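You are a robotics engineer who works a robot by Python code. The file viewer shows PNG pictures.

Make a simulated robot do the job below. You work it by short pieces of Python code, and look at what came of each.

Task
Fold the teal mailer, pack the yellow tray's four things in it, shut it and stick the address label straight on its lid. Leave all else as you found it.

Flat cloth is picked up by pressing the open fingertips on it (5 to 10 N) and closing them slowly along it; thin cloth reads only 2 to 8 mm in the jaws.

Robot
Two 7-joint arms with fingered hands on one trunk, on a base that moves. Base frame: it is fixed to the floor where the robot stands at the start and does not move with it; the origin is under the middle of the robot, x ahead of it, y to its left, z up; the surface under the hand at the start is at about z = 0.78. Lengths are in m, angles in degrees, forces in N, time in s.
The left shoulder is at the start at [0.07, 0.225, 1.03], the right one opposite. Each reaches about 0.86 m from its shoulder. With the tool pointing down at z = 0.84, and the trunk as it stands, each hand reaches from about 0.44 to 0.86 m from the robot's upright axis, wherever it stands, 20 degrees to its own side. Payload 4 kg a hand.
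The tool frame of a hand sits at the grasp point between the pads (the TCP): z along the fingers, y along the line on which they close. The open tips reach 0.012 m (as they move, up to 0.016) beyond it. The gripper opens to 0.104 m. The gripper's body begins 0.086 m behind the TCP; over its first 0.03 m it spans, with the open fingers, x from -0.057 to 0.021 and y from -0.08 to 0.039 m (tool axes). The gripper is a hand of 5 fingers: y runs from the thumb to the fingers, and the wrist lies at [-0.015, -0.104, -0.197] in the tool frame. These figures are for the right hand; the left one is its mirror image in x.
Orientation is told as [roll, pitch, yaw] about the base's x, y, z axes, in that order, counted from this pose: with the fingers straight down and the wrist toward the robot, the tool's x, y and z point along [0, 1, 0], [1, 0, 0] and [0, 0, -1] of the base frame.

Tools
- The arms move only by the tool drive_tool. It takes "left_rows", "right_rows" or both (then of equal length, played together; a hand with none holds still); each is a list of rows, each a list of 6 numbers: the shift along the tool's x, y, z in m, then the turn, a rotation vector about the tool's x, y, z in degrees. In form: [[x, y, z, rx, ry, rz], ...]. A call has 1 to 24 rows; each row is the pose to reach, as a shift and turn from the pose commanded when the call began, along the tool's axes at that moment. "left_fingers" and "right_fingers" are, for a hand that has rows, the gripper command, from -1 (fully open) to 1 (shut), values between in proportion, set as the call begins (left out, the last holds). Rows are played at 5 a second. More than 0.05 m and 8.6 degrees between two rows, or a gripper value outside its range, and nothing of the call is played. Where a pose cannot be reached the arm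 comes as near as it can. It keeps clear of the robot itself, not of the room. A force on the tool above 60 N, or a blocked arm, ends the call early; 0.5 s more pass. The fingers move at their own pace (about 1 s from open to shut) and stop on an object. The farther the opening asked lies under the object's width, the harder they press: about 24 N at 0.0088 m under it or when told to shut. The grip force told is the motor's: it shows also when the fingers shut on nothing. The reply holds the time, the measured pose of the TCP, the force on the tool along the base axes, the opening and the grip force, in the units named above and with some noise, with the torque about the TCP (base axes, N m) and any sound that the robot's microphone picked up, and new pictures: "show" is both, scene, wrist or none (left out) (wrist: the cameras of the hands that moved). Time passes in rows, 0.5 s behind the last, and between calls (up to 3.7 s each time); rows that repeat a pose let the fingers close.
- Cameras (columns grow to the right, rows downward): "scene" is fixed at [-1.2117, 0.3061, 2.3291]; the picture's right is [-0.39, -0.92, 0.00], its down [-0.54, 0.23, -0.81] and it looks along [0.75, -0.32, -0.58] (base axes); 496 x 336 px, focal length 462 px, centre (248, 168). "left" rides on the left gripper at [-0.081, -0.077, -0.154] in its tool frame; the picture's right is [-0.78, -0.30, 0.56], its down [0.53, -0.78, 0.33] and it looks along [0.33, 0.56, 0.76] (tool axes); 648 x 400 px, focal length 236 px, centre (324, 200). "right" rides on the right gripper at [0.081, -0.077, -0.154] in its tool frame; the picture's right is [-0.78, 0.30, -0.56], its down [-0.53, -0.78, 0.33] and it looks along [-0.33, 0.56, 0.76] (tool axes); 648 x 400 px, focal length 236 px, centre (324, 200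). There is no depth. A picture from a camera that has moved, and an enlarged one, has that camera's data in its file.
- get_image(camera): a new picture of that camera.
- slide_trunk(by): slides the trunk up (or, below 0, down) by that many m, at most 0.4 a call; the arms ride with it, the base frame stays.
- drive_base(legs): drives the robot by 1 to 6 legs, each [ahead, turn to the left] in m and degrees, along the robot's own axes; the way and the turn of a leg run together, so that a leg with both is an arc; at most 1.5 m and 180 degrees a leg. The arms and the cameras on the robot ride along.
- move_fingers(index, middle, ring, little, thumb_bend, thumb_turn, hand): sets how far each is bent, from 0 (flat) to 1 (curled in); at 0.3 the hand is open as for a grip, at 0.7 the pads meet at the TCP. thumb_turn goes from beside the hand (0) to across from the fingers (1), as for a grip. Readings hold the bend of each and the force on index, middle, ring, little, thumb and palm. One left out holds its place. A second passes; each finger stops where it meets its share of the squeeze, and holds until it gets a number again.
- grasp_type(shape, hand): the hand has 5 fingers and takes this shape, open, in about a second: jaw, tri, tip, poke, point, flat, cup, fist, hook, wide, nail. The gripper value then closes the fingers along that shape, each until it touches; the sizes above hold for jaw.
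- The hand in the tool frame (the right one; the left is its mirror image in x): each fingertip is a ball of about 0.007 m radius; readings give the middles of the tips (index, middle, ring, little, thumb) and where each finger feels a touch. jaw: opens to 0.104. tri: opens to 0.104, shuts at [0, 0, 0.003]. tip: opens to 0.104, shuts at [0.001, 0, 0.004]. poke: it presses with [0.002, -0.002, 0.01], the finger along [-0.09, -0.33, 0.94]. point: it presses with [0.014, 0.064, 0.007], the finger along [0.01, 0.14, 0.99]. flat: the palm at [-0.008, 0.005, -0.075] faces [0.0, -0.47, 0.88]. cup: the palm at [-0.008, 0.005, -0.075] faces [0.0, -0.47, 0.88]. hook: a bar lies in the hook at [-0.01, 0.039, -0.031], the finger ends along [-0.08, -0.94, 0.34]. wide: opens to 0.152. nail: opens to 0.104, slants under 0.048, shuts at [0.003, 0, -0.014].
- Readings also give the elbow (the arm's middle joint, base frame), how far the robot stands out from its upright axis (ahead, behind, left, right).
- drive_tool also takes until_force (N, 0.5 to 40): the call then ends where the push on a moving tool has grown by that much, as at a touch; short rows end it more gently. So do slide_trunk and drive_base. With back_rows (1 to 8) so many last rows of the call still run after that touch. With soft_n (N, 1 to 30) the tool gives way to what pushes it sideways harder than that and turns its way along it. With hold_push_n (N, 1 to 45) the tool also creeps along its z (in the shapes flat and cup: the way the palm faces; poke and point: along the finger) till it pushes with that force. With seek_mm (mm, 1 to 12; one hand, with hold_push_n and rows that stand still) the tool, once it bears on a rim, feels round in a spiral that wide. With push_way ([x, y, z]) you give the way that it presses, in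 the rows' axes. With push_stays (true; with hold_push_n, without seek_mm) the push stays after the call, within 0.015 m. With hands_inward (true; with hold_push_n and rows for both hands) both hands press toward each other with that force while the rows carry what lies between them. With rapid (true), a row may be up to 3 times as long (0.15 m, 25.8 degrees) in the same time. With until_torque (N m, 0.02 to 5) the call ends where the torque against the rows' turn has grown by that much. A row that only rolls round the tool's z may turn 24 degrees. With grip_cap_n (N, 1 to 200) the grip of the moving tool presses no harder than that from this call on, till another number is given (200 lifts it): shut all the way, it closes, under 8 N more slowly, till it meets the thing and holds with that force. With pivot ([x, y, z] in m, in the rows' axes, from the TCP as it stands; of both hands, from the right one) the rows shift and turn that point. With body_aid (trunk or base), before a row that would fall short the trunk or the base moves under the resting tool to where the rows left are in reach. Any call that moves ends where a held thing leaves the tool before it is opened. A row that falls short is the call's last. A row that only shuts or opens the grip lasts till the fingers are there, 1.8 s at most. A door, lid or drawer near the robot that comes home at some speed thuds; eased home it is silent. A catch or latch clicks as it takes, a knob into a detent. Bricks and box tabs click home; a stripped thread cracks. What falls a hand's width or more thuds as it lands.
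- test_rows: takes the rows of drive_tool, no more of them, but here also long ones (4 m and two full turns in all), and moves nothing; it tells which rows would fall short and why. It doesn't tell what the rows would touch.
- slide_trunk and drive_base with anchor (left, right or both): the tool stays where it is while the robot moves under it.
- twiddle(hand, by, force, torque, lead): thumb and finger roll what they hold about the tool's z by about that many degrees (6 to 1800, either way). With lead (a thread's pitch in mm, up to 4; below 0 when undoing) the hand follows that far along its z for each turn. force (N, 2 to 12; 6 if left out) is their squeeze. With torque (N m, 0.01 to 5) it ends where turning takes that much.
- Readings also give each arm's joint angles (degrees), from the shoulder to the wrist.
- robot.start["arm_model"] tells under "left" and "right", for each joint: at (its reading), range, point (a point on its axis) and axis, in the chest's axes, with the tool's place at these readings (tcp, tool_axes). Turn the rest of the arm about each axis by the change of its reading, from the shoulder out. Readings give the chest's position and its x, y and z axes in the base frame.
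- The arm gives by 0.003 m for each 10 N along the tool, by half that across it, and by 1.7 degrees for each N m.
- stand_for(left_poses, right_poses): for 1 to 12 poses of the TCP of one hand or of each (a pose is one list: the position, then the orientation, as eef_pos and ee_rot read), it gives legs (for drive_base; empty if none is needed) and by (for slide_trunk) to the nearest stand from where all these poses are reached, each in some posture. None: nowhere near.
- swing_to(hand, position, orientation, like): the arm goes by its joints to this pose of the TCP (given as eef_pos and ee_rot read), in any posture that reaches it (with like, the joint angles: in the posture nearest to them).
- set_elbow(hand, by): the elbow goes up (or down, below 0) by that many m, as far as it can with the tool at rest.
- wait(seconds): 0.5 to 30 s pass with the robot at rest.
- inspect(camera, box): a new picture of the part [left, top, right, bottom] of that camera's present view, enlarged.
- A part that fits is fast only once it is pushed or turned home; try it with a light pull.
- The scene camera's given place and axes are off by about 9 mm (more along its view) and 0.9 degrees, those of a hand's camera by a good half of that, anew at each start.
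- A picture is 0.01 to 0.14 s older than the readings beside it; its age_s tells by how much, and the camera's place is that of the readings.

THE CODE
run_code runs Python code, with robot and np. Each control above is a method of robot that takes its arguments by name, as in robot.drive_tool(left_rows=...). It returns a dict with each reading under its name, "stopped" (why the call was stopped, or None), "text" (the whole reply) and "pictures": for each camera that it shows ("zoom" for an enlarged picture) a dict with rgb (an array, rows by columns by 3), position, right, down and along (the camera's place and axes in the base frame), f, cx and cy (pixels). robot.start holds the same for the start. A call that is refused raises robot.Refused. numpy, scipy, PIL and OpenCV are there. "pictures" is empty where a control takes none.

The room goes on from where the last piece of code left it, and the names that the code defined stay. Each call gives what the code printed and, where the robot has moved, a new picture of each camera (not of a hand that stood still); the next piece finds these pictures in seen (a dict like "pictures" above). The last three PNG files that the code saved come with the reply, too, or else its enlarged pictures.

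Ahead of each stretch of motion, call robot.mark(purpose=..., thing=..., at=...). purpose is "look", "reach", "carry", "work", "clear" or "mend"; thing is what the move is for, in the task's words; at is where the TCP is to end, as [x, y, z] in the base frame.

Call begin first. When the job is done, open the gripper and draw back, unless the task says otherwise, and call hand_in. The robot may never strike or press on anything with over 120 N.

Request:
begin()

```text
The code runs in /workdir/runs/start0.
time: 0.0
left_eef_pos: [0.6102, 0.019, 1.0564]
left_ee_rot: [0.0, 0.0, 0.0]
left_contact_force: [0.0, 0.1, -0.1]
left_moment: [-0.01, -0.04, 0.04]
left_grip_width: 0.1033
left_finger_force: 0.1
left_shape: jaw
left_bend: [0.3, 0.3, 0.3, 0.3, 0.3, 0.97]
left_finger forces: [0.0, 0.0, 0.0, 0.0, 0.1, 0.0]
left_fingertips: [[-0.0054, 0.0588, 0.0028], [0.011, 0.059, 0.0036], [0.0282, 0.0604, -0.0008], [0.0427, 0.0569, -0.0188], [0.0007, -0.0579, 0.002]]
left_joint angles: [87.0, 1.4, -39.2, 77.1, 33.2, -115.2, 42.4]
left_elbow: [0.4024, 0.2176, 1.0296]
right_eef_pos: [0.3906, -0.3264, 1.0072]
right_ee_rot: [0.0, 0.1, 0.0]
right_contact_force: [0.9, 0.0, -0.3]
right_moment: [0.0, -0.01, 0.01]
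right_grip_width: 0.1033
right_finger_force: 0.0
right_shape: jaw
right_bend: [0.3, 0.3, 0.3, 0.3, 0.3, 0.97]
right_finger forces: [0.0, 0.0, 0.0, 0.0, 0.0, 0.1]
right_fingertips: [[0.0061, 0.0575, 0.003], [-0.0113, 0.0584, 0.0038], [-0.0274, 0.0587, -0.0004], [-0.0434, 0.0578, -0.0188], [0.0003, -0.0597, 0.0018]]
right_joint angles: [22.4, 121.3, 1.5, 131.3, 105.3, -59.7, 41.7]
right_elbow: [0.0227, -0.5064, 1.1985]
trunk travel left (down, up): [-0.525, 0.415]
robot x, y, heading: [0.0, -0.0053, 0.1]
stands out: [0.686, 0.27, 0.308, 0.588]
chest position: [0.0001, 0.0006, 1.0295]
chest axes: [[1.0, 0.0, -0.0002], [0.0, 1.0, 0.0002], [0.0002, -0.0002, 1.0]]
at 0 s; pictures: scene, right, left
```

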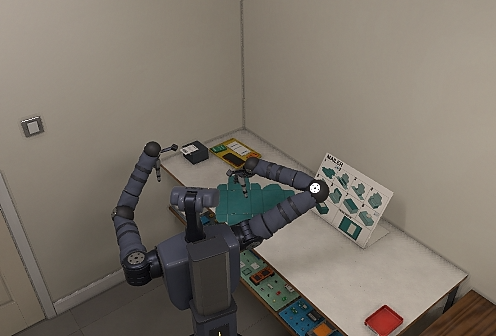

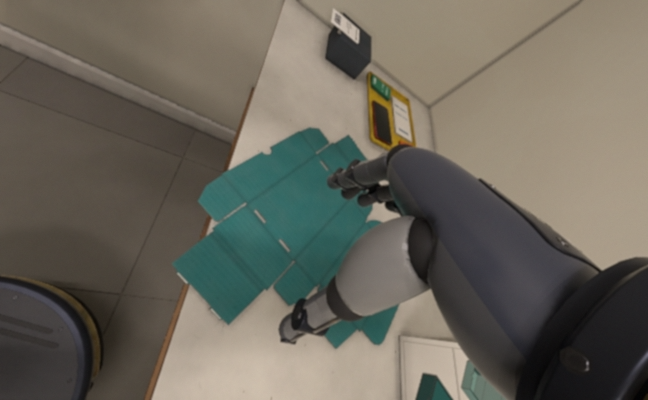

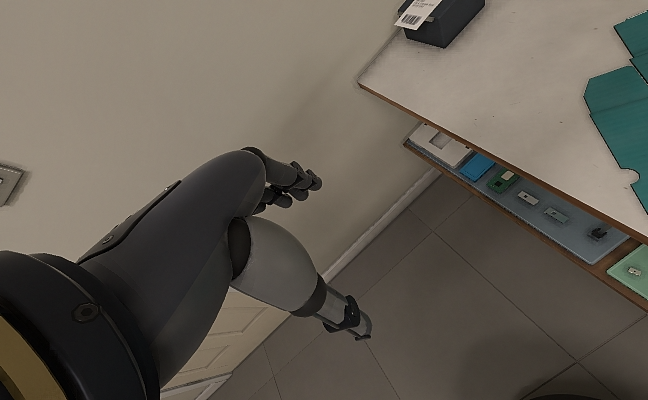

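```python
from PIL import Image
print(robot.start.keys())
for k,v in robot.start['pictures'].items():
    print(k,{a:b for a,b in v.items() if a!='rgb'})
r=robot.inspect(camera='scene',box=[305,145,400,250])
Image.fromarray(r['pictures']['zoom']['rgb']).save('a.png')
r=robot.inspect(camera='scene',box=[160,125,310,235])
Image.fromarray(r['pictures']['zoom']['rgb']).save('b.png')
r=robot.inspect(camera='right',box=[160,100,420,360])
Image.fromarray(r['pictures']['zoom']['rgb']).save('c.png')
print(r['text'])
```

```text
dict_keys(['stopped', 'text', 'time', 'left_eef_pos', 'left_ee_rot', 'left_contact_force', 'left_moment', 'left_grip_width', 'left_finger_force', 'left_shape', 'left_bend', 'left_finger forces', 'left_fingertips', 'left_joint angles', 'left_elbow', 'right_eef_pos', 'right_ee_rot', 'right_contact_force', 'right_moment', 'right_grip_width', 'right_finger_force', 'right_shape', 'right_bend', 'right_finger forces', 'right_fingertips', 'right_joint angles', 'right_elbow', 'trunk travel left (down, up)', 'robot x, y, heading', 'stands out', 'chest position', 'chest axes', 'pictures', 'arm_model'])
scene {'position': array([-1.2117,  0.3061,  2.3291]), 'right': array([-0.3949, -0.9187,  0.    ]), 'down': array([-0.5367,  0.2307, -0.8116]), 'along': array([ 0.7457, -0.3205, -0.5842]), 'f': 461.6, 'cx': 248.0, 'cy': 168.0, 'age_s': 0.051}
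right {'position': array([ 0.3129, -0.2461,  1.1612]), 'right': array([ 0.296 , -0.7758,  0.5573]), 'down': array([-0.7773, -0.5348, -0.3315]), 'along': array([ 0.5552, -0.335 , -0.7613]), 'f': 235.5, 'cx': 324.0, 'cy': 200.0, 'age_s': 0.03}
left {'position': array([ 0.5337, -0.0616,  1.2108]), 'right': array([-0.2965, -0.7764, -0.5562]), 'down': array([-0.7767,  0.5349, -0.3327]), 'along': array([ 0.5559,  0.3333, -0.7616]), 'f': 235.5, 'cx': 324.0, 'cy': 200.0, 'age_s': 0.052}
1.54 times; it has an f, cx and cy of its own
at 0 s; pictures: a.png, b.png, c.png
```

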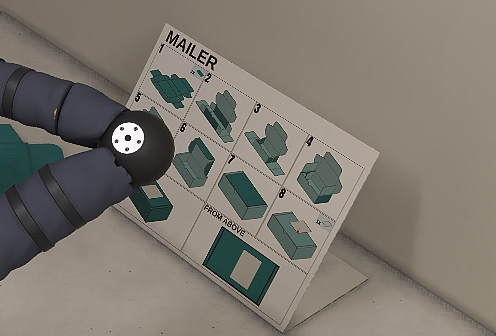

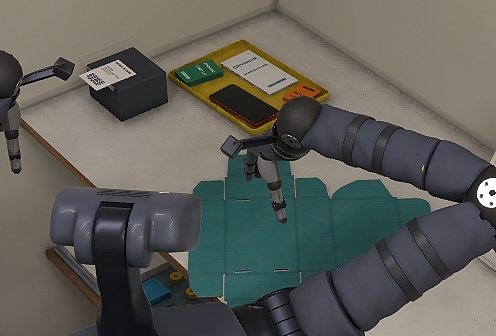

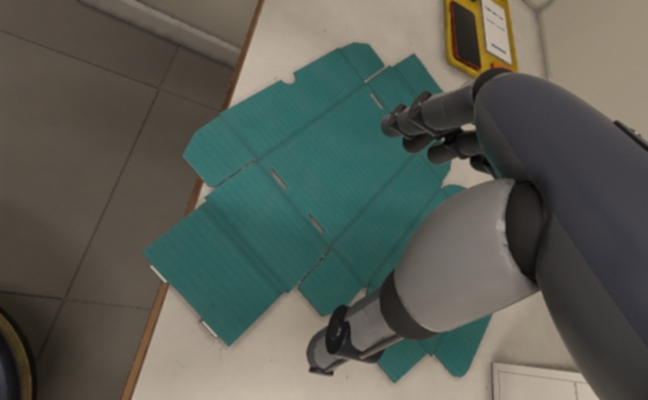

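```python
def zoom(cam,box,name,scale=2):
    r=robot.inspect(camera=cam,box=box)
    p=r['pictures']['zoom']
    im=Image.fromarray(p['rgb'])
    im.resize((im.width*scale,im.height*scale),Image.LANCZOS).save(name)
    return p
zoom('scene',[315,155,375,200],'a.png')
zoom('scene',[335,180,395,225],'b.png')
zoom('scene',[312,195,385,245],'c.png')
print(robot.start['arm_model'])
```

```text
{'left': {'at': [86.97, 1.39, -39.22, 77.11, 33.25, -115.17, 42.44], 'range': [[-66.0, 170.0], [-23.0, 147.0], [-147.0, 147.0], [2.0, 144.0], [-164.0, 164.0], [-115.0, 115.0], [-172.0, 172.0]], 'point': [[0.0698, 0.1552, 0.0001], [0.0698, 0.2252, 0.0], [0.1687, 0.2276, -0.0052], [0.4004, 0.2205, -0.0019], [0.4471, 0.1632, 0.0672], [0.5056, 0.0345, 0.2236], [0.5387, 0.0345, 0.1796]], 'axis': [[0.0, -1.0, 0.0002], [0.0528, 0.0002, 0.9986], [-0.9983, -0.0242, 0.0527], [-0.0146, -0.7746, -0.6322], [-0.2774, 0.6106, -0.7417], [-0.5389, -0.738, -0.4061], [-0.6019, 0.0001, 0.7986]], 'slides': [False, False, False, False, False, False, False], 'tcp': [0.6101, 0.0195, 0.0263], 'tool_axes': [[0.0, 1.0, -0.0001], [1.0, 0.0, 0.0001], [0.0001, -0.0001, -1.0]]}, 'right': {'at': [22.4, 121.33, 1.54, 131.26, 105.29, -59.71, 41.65], 'range': [[-66.0, 170.0], [-23.0, 147.0], [-147.0, 147.0], [2.0, 144.0], [-164.0, 164.0], [-115.0, 115.0], [-172.0, 172.0]], 'point': [[0.0698, -0.1548, 0.0001], [0.0698, -0.2248, 0.0001], [0.0502, -0.3094, 0.0477], [0.0227, -0.5064, 0.1668], [0.1131, -0.4621, 0.1779], [0.2857, -0.3412, 0.1748], [0.3187, -0.3412, 0.1309]], 'axis': [[0.0, -1.0, 0.0002], [-0.9245, -0.0001, -0.3813], [-0.1982, -0.8541, 0.4808], [-0.3503, 0.5199, 0.7791], [0.8189, 0.5738, -0.0147], [0.531, -0.7475, 0.3991], [0.6012, 0.0005, -0.7991]], 'slides': [False, False, False, False, False, False, False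], 'tcp': [0.39, -0.3261, -0.0225], 'tool_axes': [[0.0001, 1.0, 0.0007], [1.0, -0.0001, -0.0008], [-0.0008, 0.0007, -1.0]]}}
at 0 s; pictures: a.png, b.png, c.png
```

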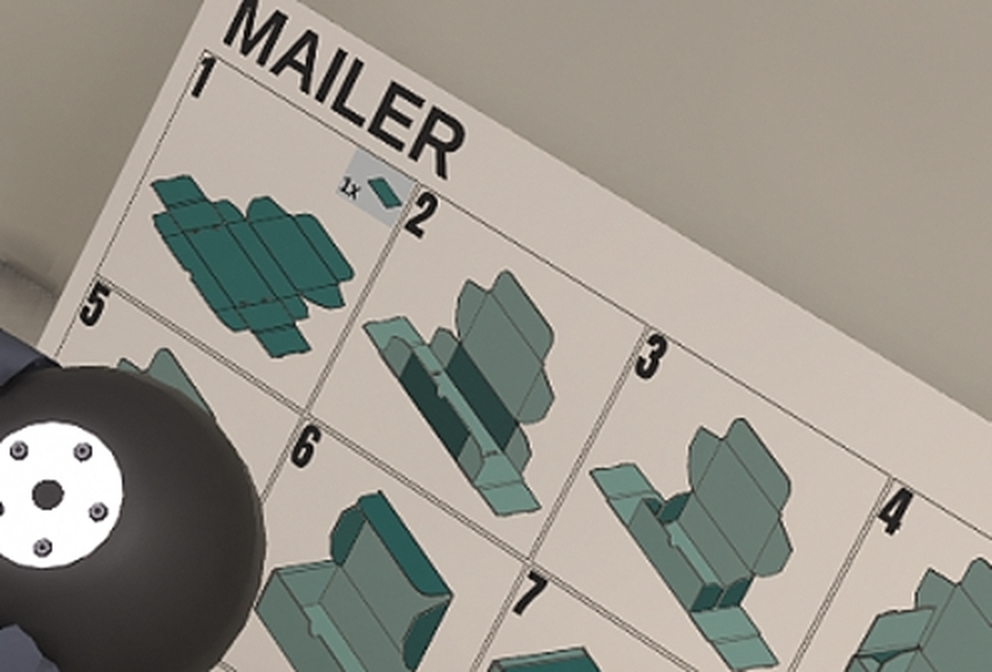

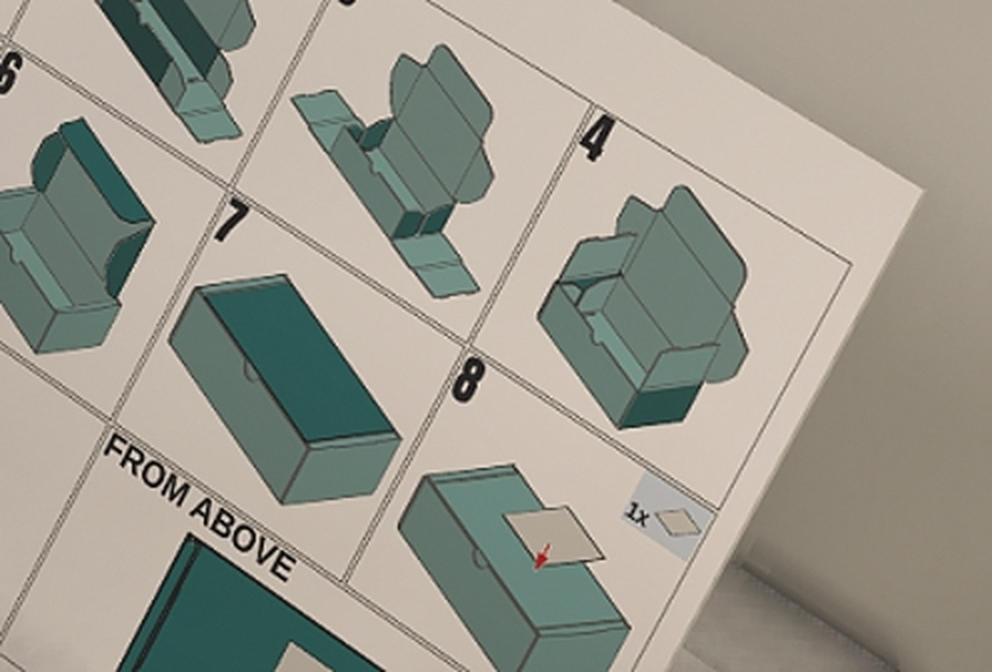

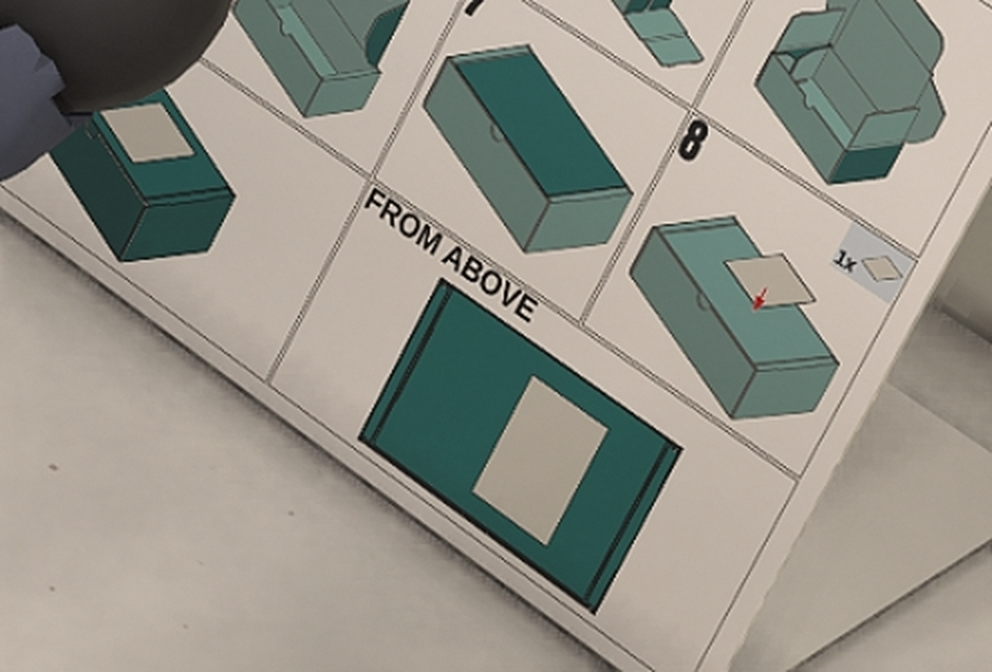

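```python
pt=zoom('scene',[200,130,270,177],'a.png')
pp=zoom('scene',[165,130,225,170],'b.png')
pr=zoom('right',[310,0,440,160],'c.png')
```

```text
at 0 s; pictures: a.png, b.png, c.png
```

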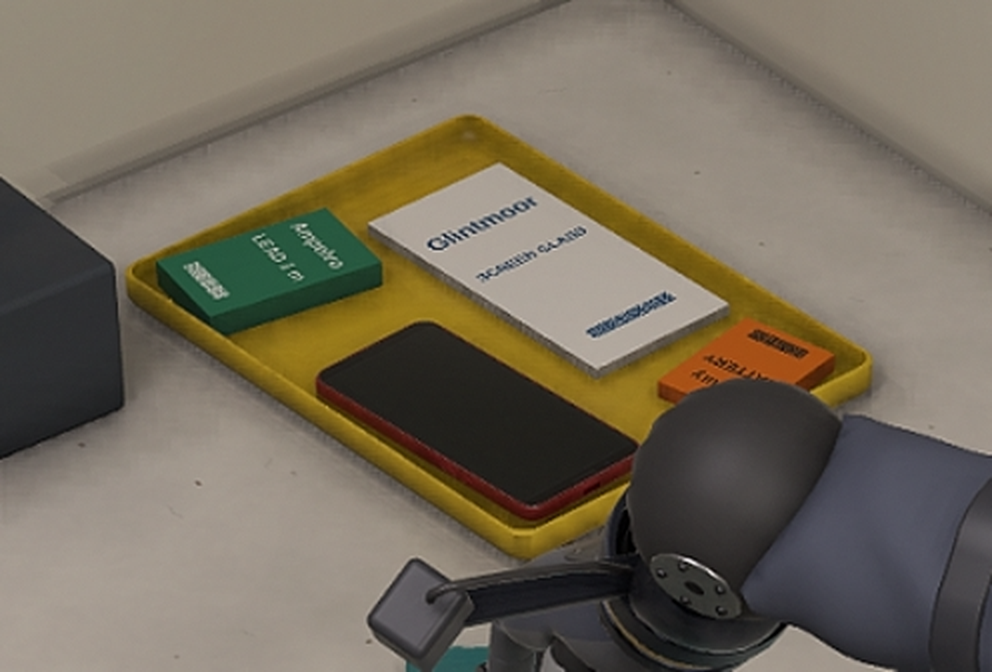

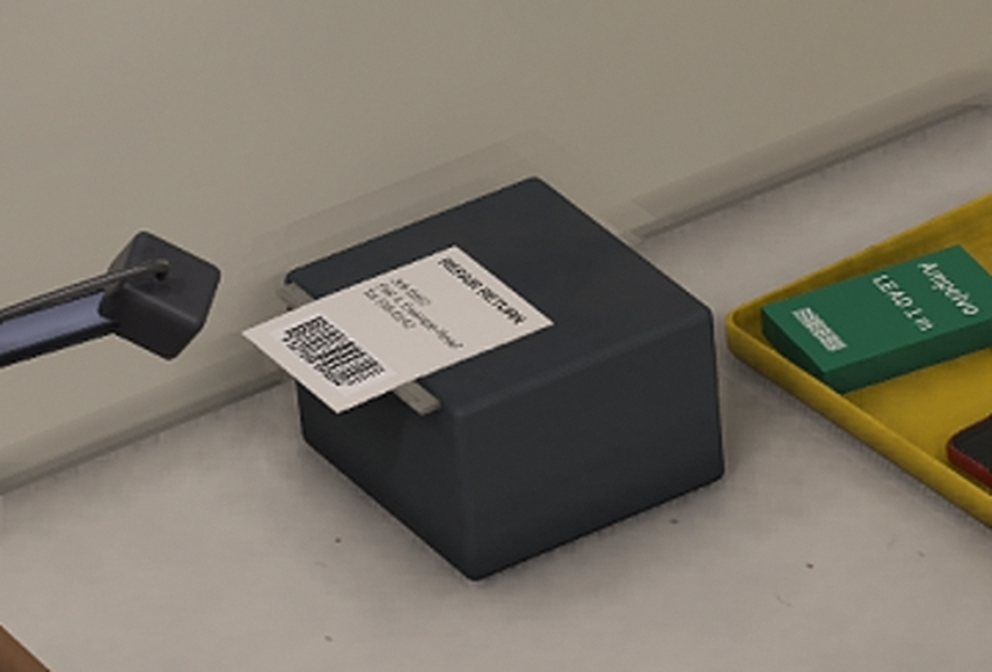

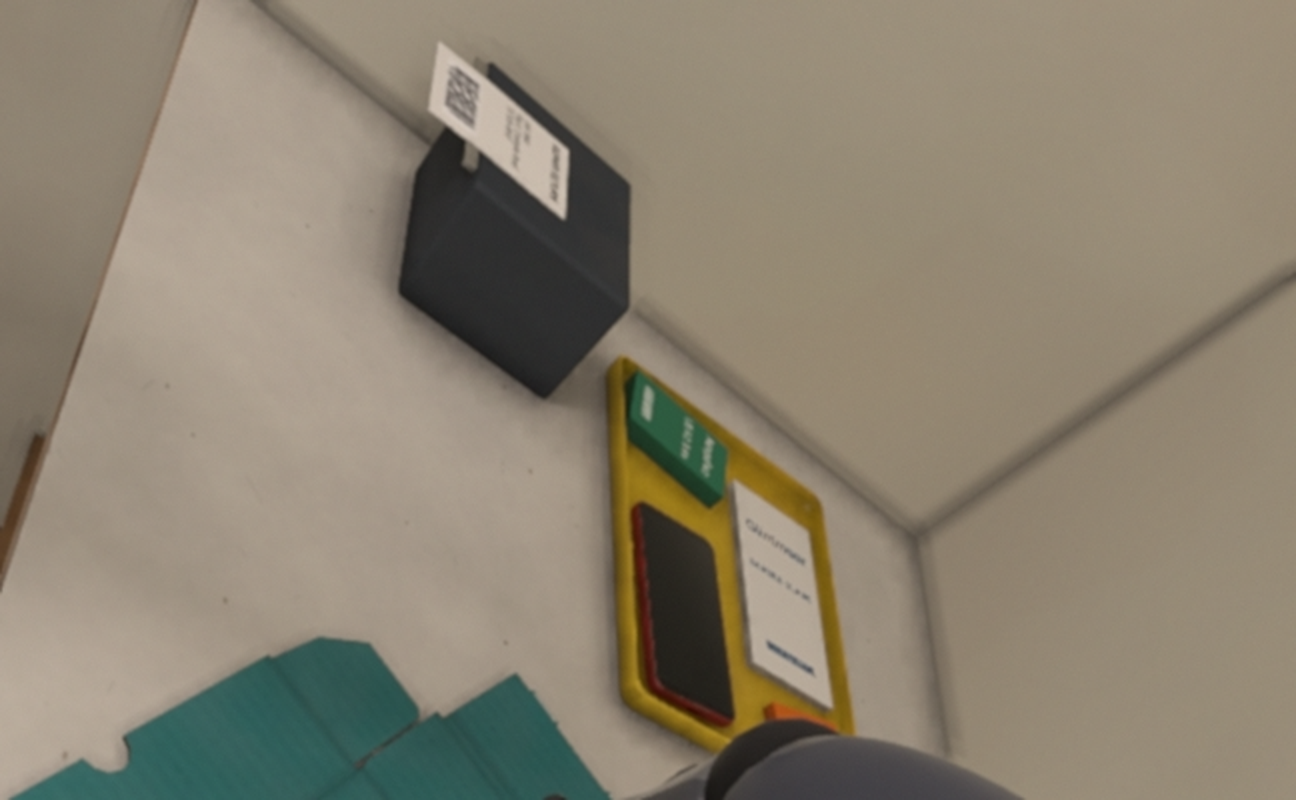

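```python
import cv2
from PIL import ImageDraw
from scipy.spatial.transform import Rotation as Rot
def ray(p,u,v):
    d=p['along']+p['right']*(u-p['cx'])/p['f']+p['down']*(v-p['cy'])/p['f']
    return np.array(p['position']),d/np.linalg.norm(d)
def bp(p,u,v,z):
    o,d=ray(p,u,v); return o+d*(z-o[2])/d[2]
def proj(p,X):
    X=np.asarray(X,float)-p['position']
    w=X@p['along']
    return np.stack([p['cx']+p['f']*(X@p['right'])/w,p['cy']+p['f']*(X@p['down'])/w],-1)
def tri(obs):
    A=np.zeros((3,3));b=np.zeros(3)
    for p,u,v in obs:
        o,d=ray(p,u,v);M=np.eye(3)-np.outer(d,d);A+=M;b+=M@o
    X=np.linalg.solve(A,b)
    return X,[np.linalg.norm(np.cross(X-ray(p,u,v)[0],ray(p,u,v)[1])) for p,u,v in obs]
def ortho(p,z,x0,x1,y0,y1,res=0.001,grid=0.05,name=None,gain=1.0):
    # picture: up = +x, left = +y
    xs=np.arange(x1,x0,-res);ys=np.arange(y1,y0,-res)
    Y,X=np.meshgrid(ys,xs)
    P=np.stack([X,Y,np.full_like(X,z)],-1)
    uv=proj(p,P).astype(np.float32)
    im=cv2.remap(p['rgb'],uv[...,0]-0.5,uv[...,1]-0.5,cv2.INTER_CUBIC)
    im=np.clip(im.astype(float)*gain,0,255).astype(np.uint8)
    I=Image.fromarray(im);D=ImageDraw.Draw(I,'RGBA')
    if grid:
        for x in np.arange(np.ceil(x0/grid)*grid,x1,grid):
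            r=(x1-x)/res;D.line([(0,r),(I.width,r)],fill=(255,255,0,70));D.text((2,r),'%.2f'%x,fill=(255,0,0,255))
        for y in np.arange(np.ceil(y0/grid)*grid,y1,grid):
            c=(y1-y)/res;D.line([(c,0),(c,I.height)],fill=(255,255,0,70));D.text((c+1,2),'%.2f'%y,fill=(255,0,0,255))
    if name:I.save(name)
    return I
ps=robot.inspect(camera='scene',box=[160,120,330,240])['pictures']['zoom']
pr=robot.inspect(camera='right',box=[160,0,440,360])['pictures']['zoom']
pl=robot.inspect(camera='left',box=[340,0,648,300])['pictures']['zoom']
print(ps['rgb'].shape,pr['rgb'].shape,pl['rgb'].shape)
ortho(ps,0.78,0.2,1.2,-0.7,0.3,name='a.png',gain=1.3)
ortho(pr,0.78,0.2,1.2,-0.7,0.3,name='b.png',gain=1.3)
ortho(pl,0.78,0.2,1.2,-0.7,0.3,name='c.png',gain=1.3)
```

```text
(336, 496, 3) (400, 648, 3) (400, 648, 3)
at 0 s; pictures: a.png, b.png, c.png
```

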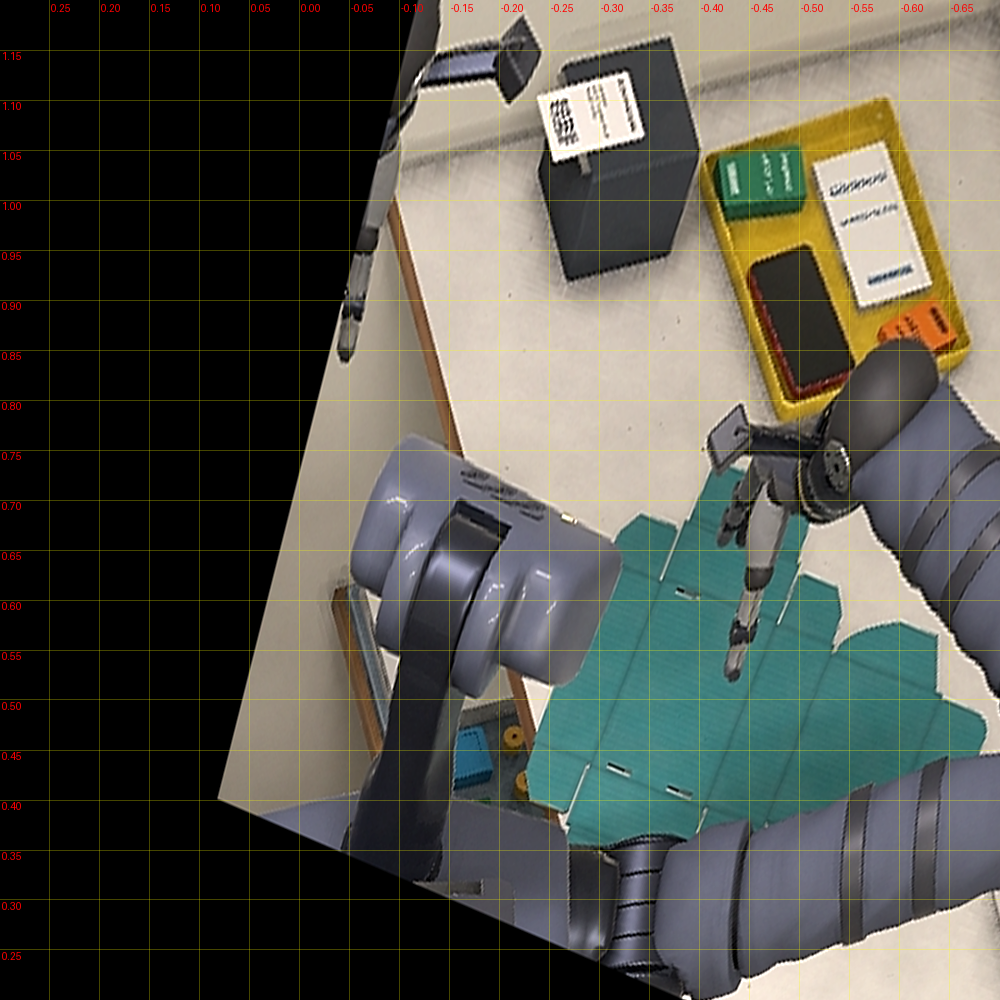

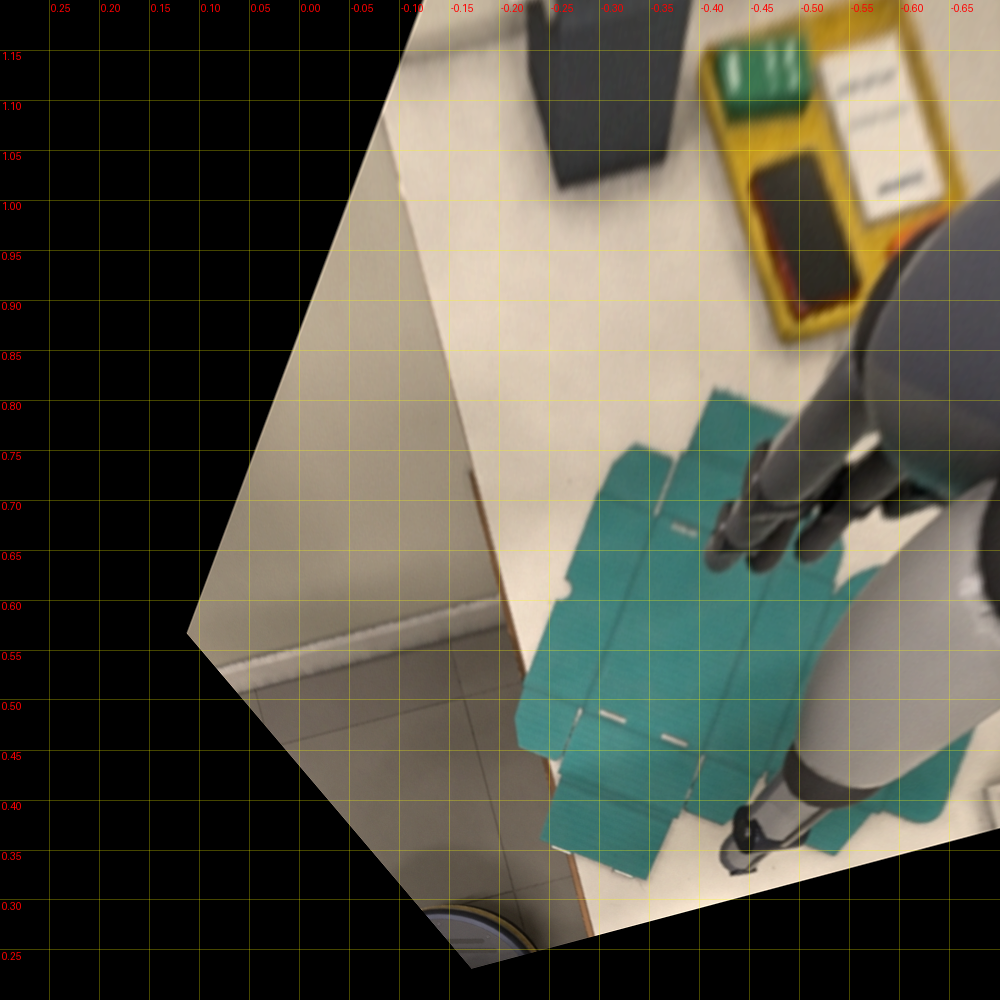

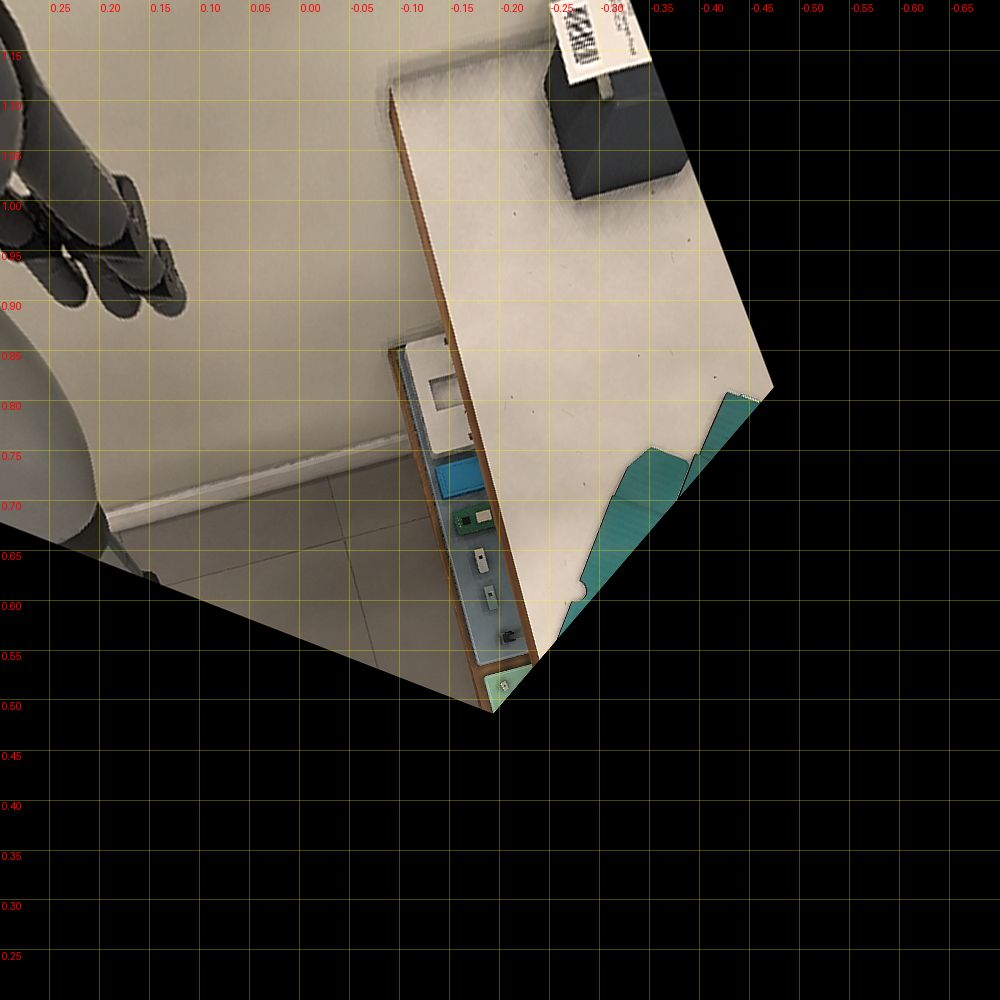

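```python
z1=zoom('left',[560,0,648,130],'a.png')
z2=zoom('right',[165,180,305,335],'b.png')
z3=zoom('right',[300,210,420,360],'c.png')
```

```text
at 0 s; pictures: a.png, b.png, c.png
```

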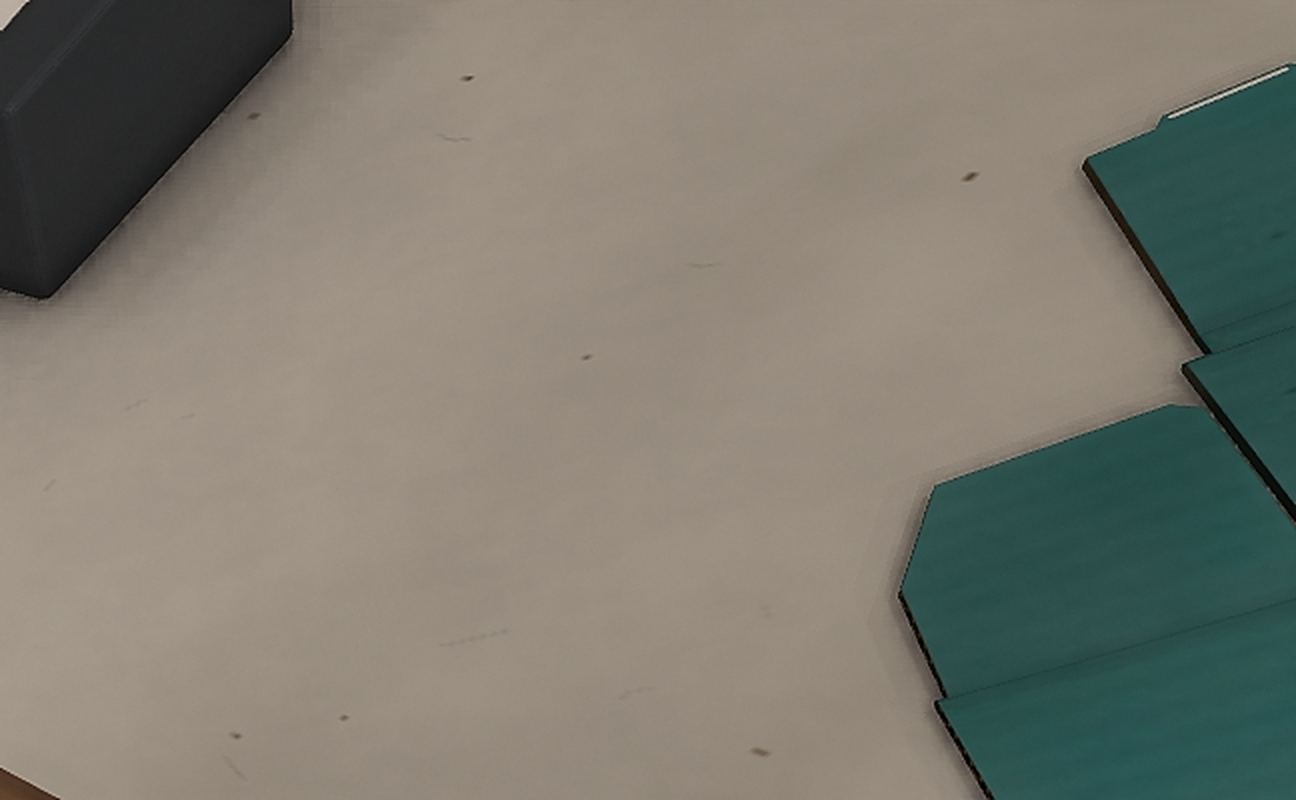

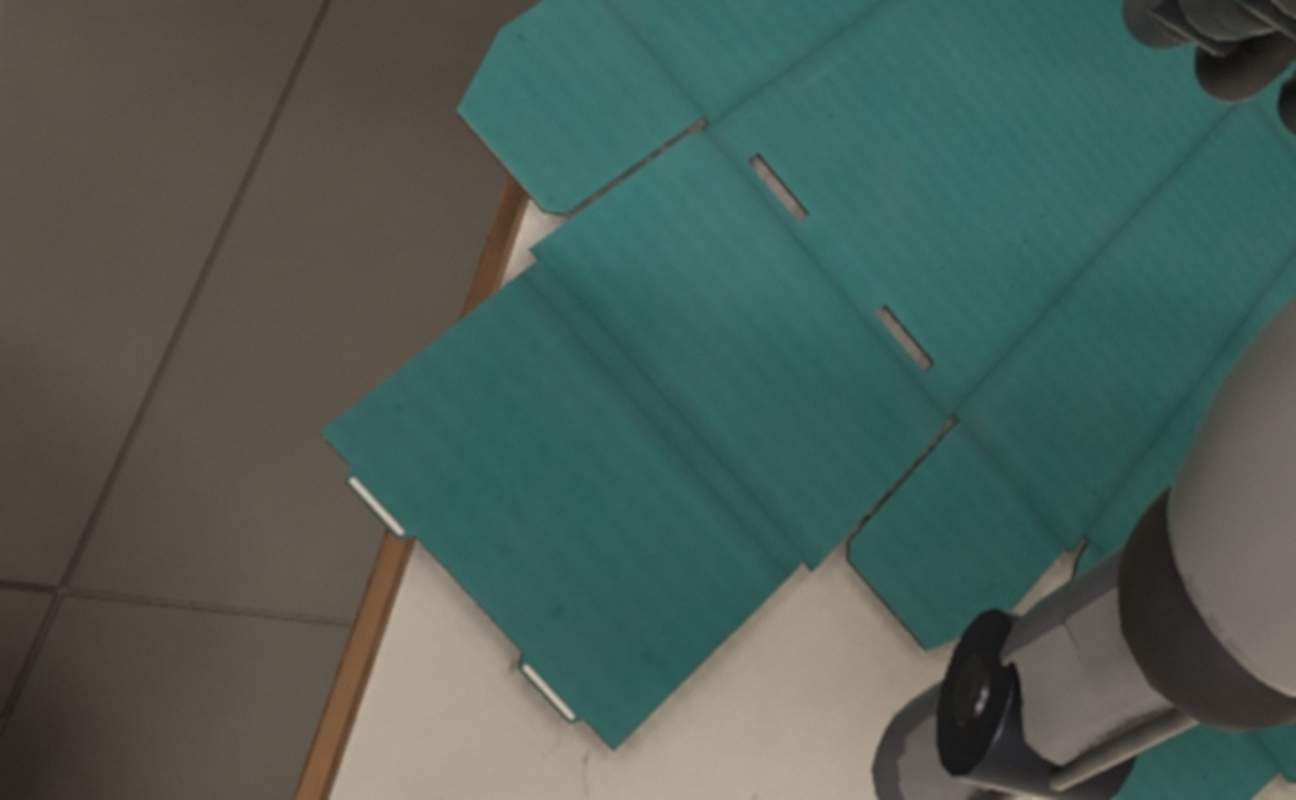

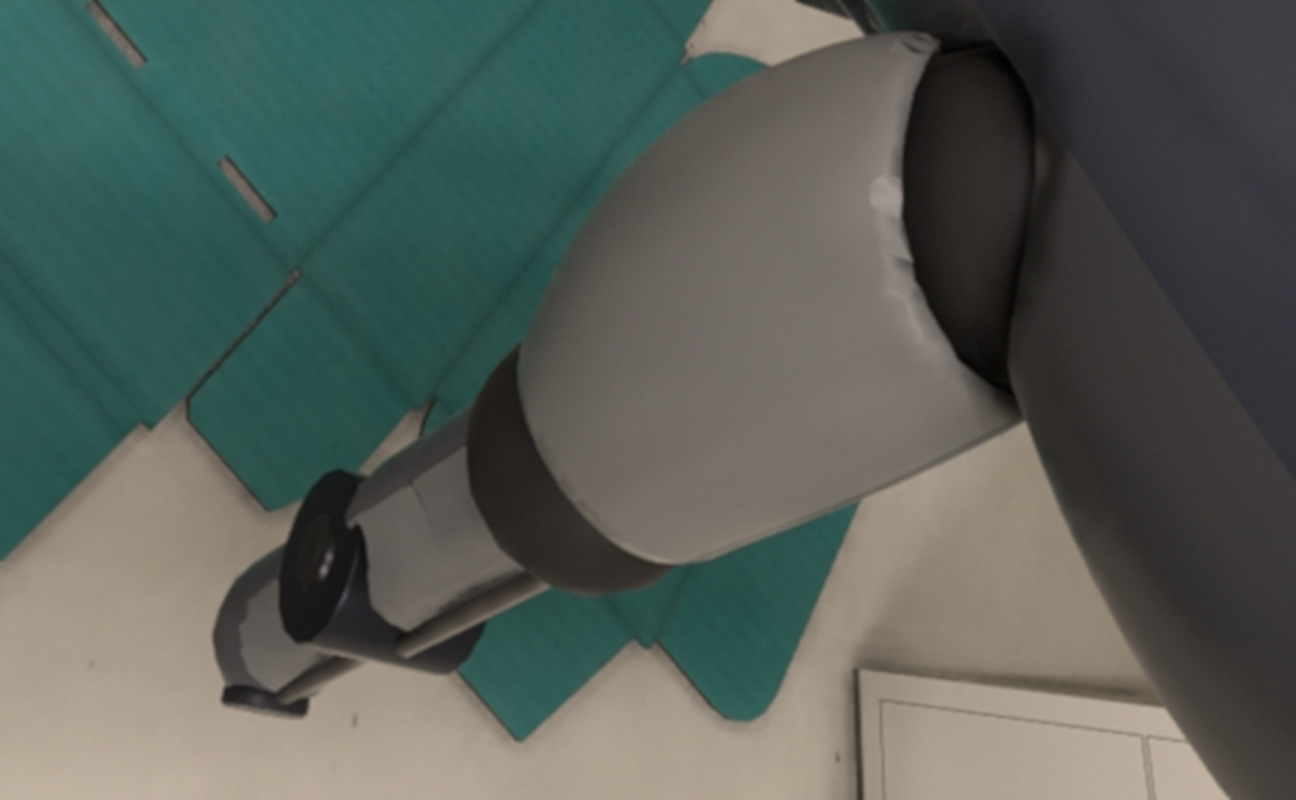

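```python
s1=zoom('scene',[210,168,292,224],'a.png')
s2=zoom('scene',[230,140,496,336],'b.png')
s3=zoom('scene',[60,90,300,336],'c.png')
```

```text
at 0 s; pictures: a.png, b.png, c.png
```

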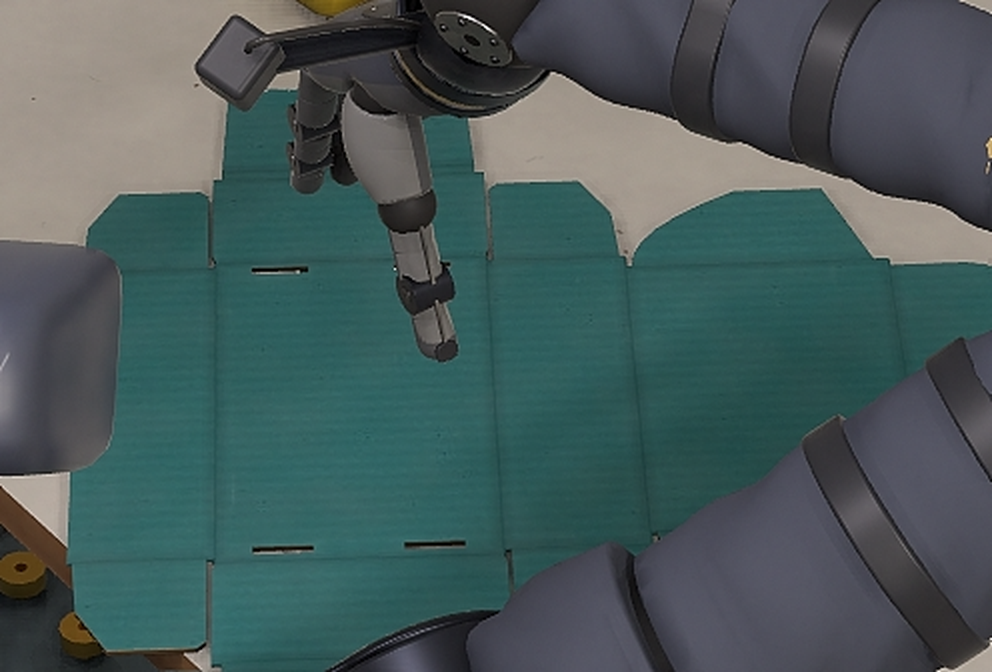

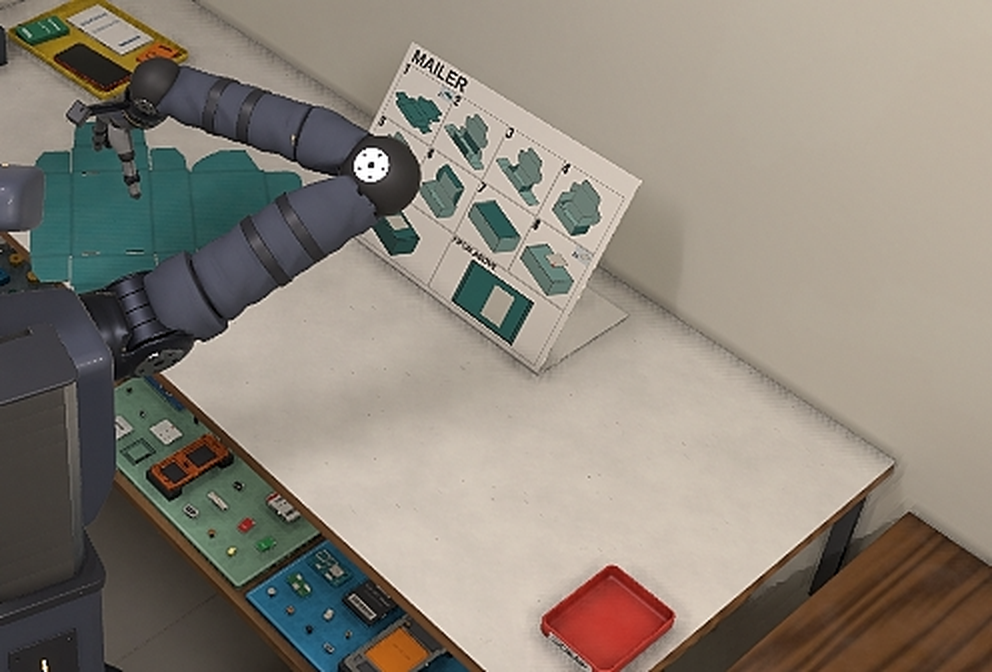

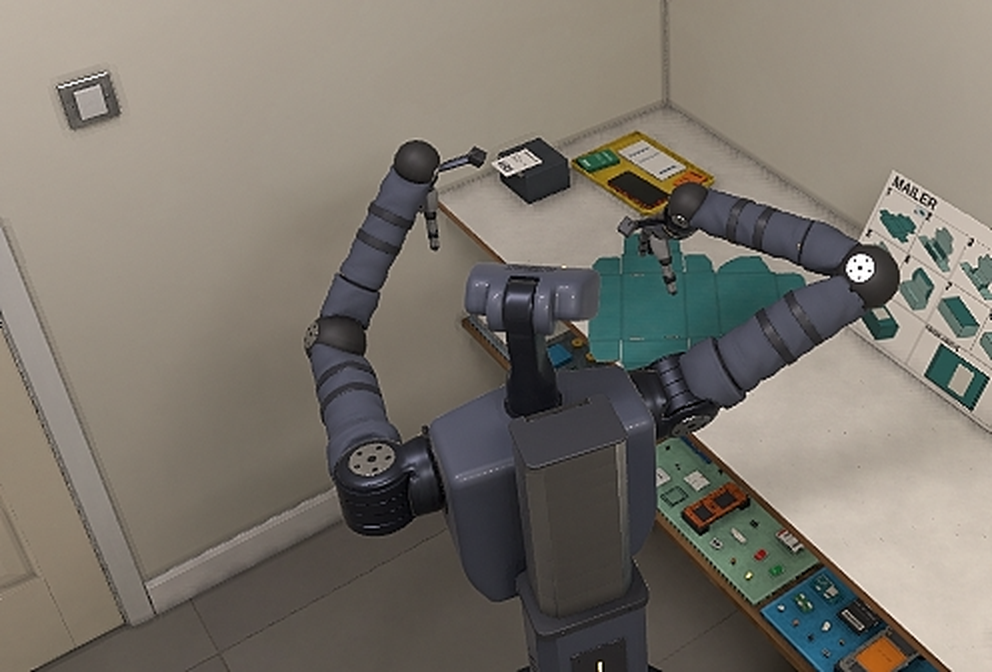

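```python
z1=zoom('left',[300,285,400,350],'a.png')
z2=zoom('left',[235,145,340,215],'b.png')
z3=zoom('scene',[130,135,200,190],'c.png')
```

```text
at 0 s; pictures: a.png, b.png, c.png
```

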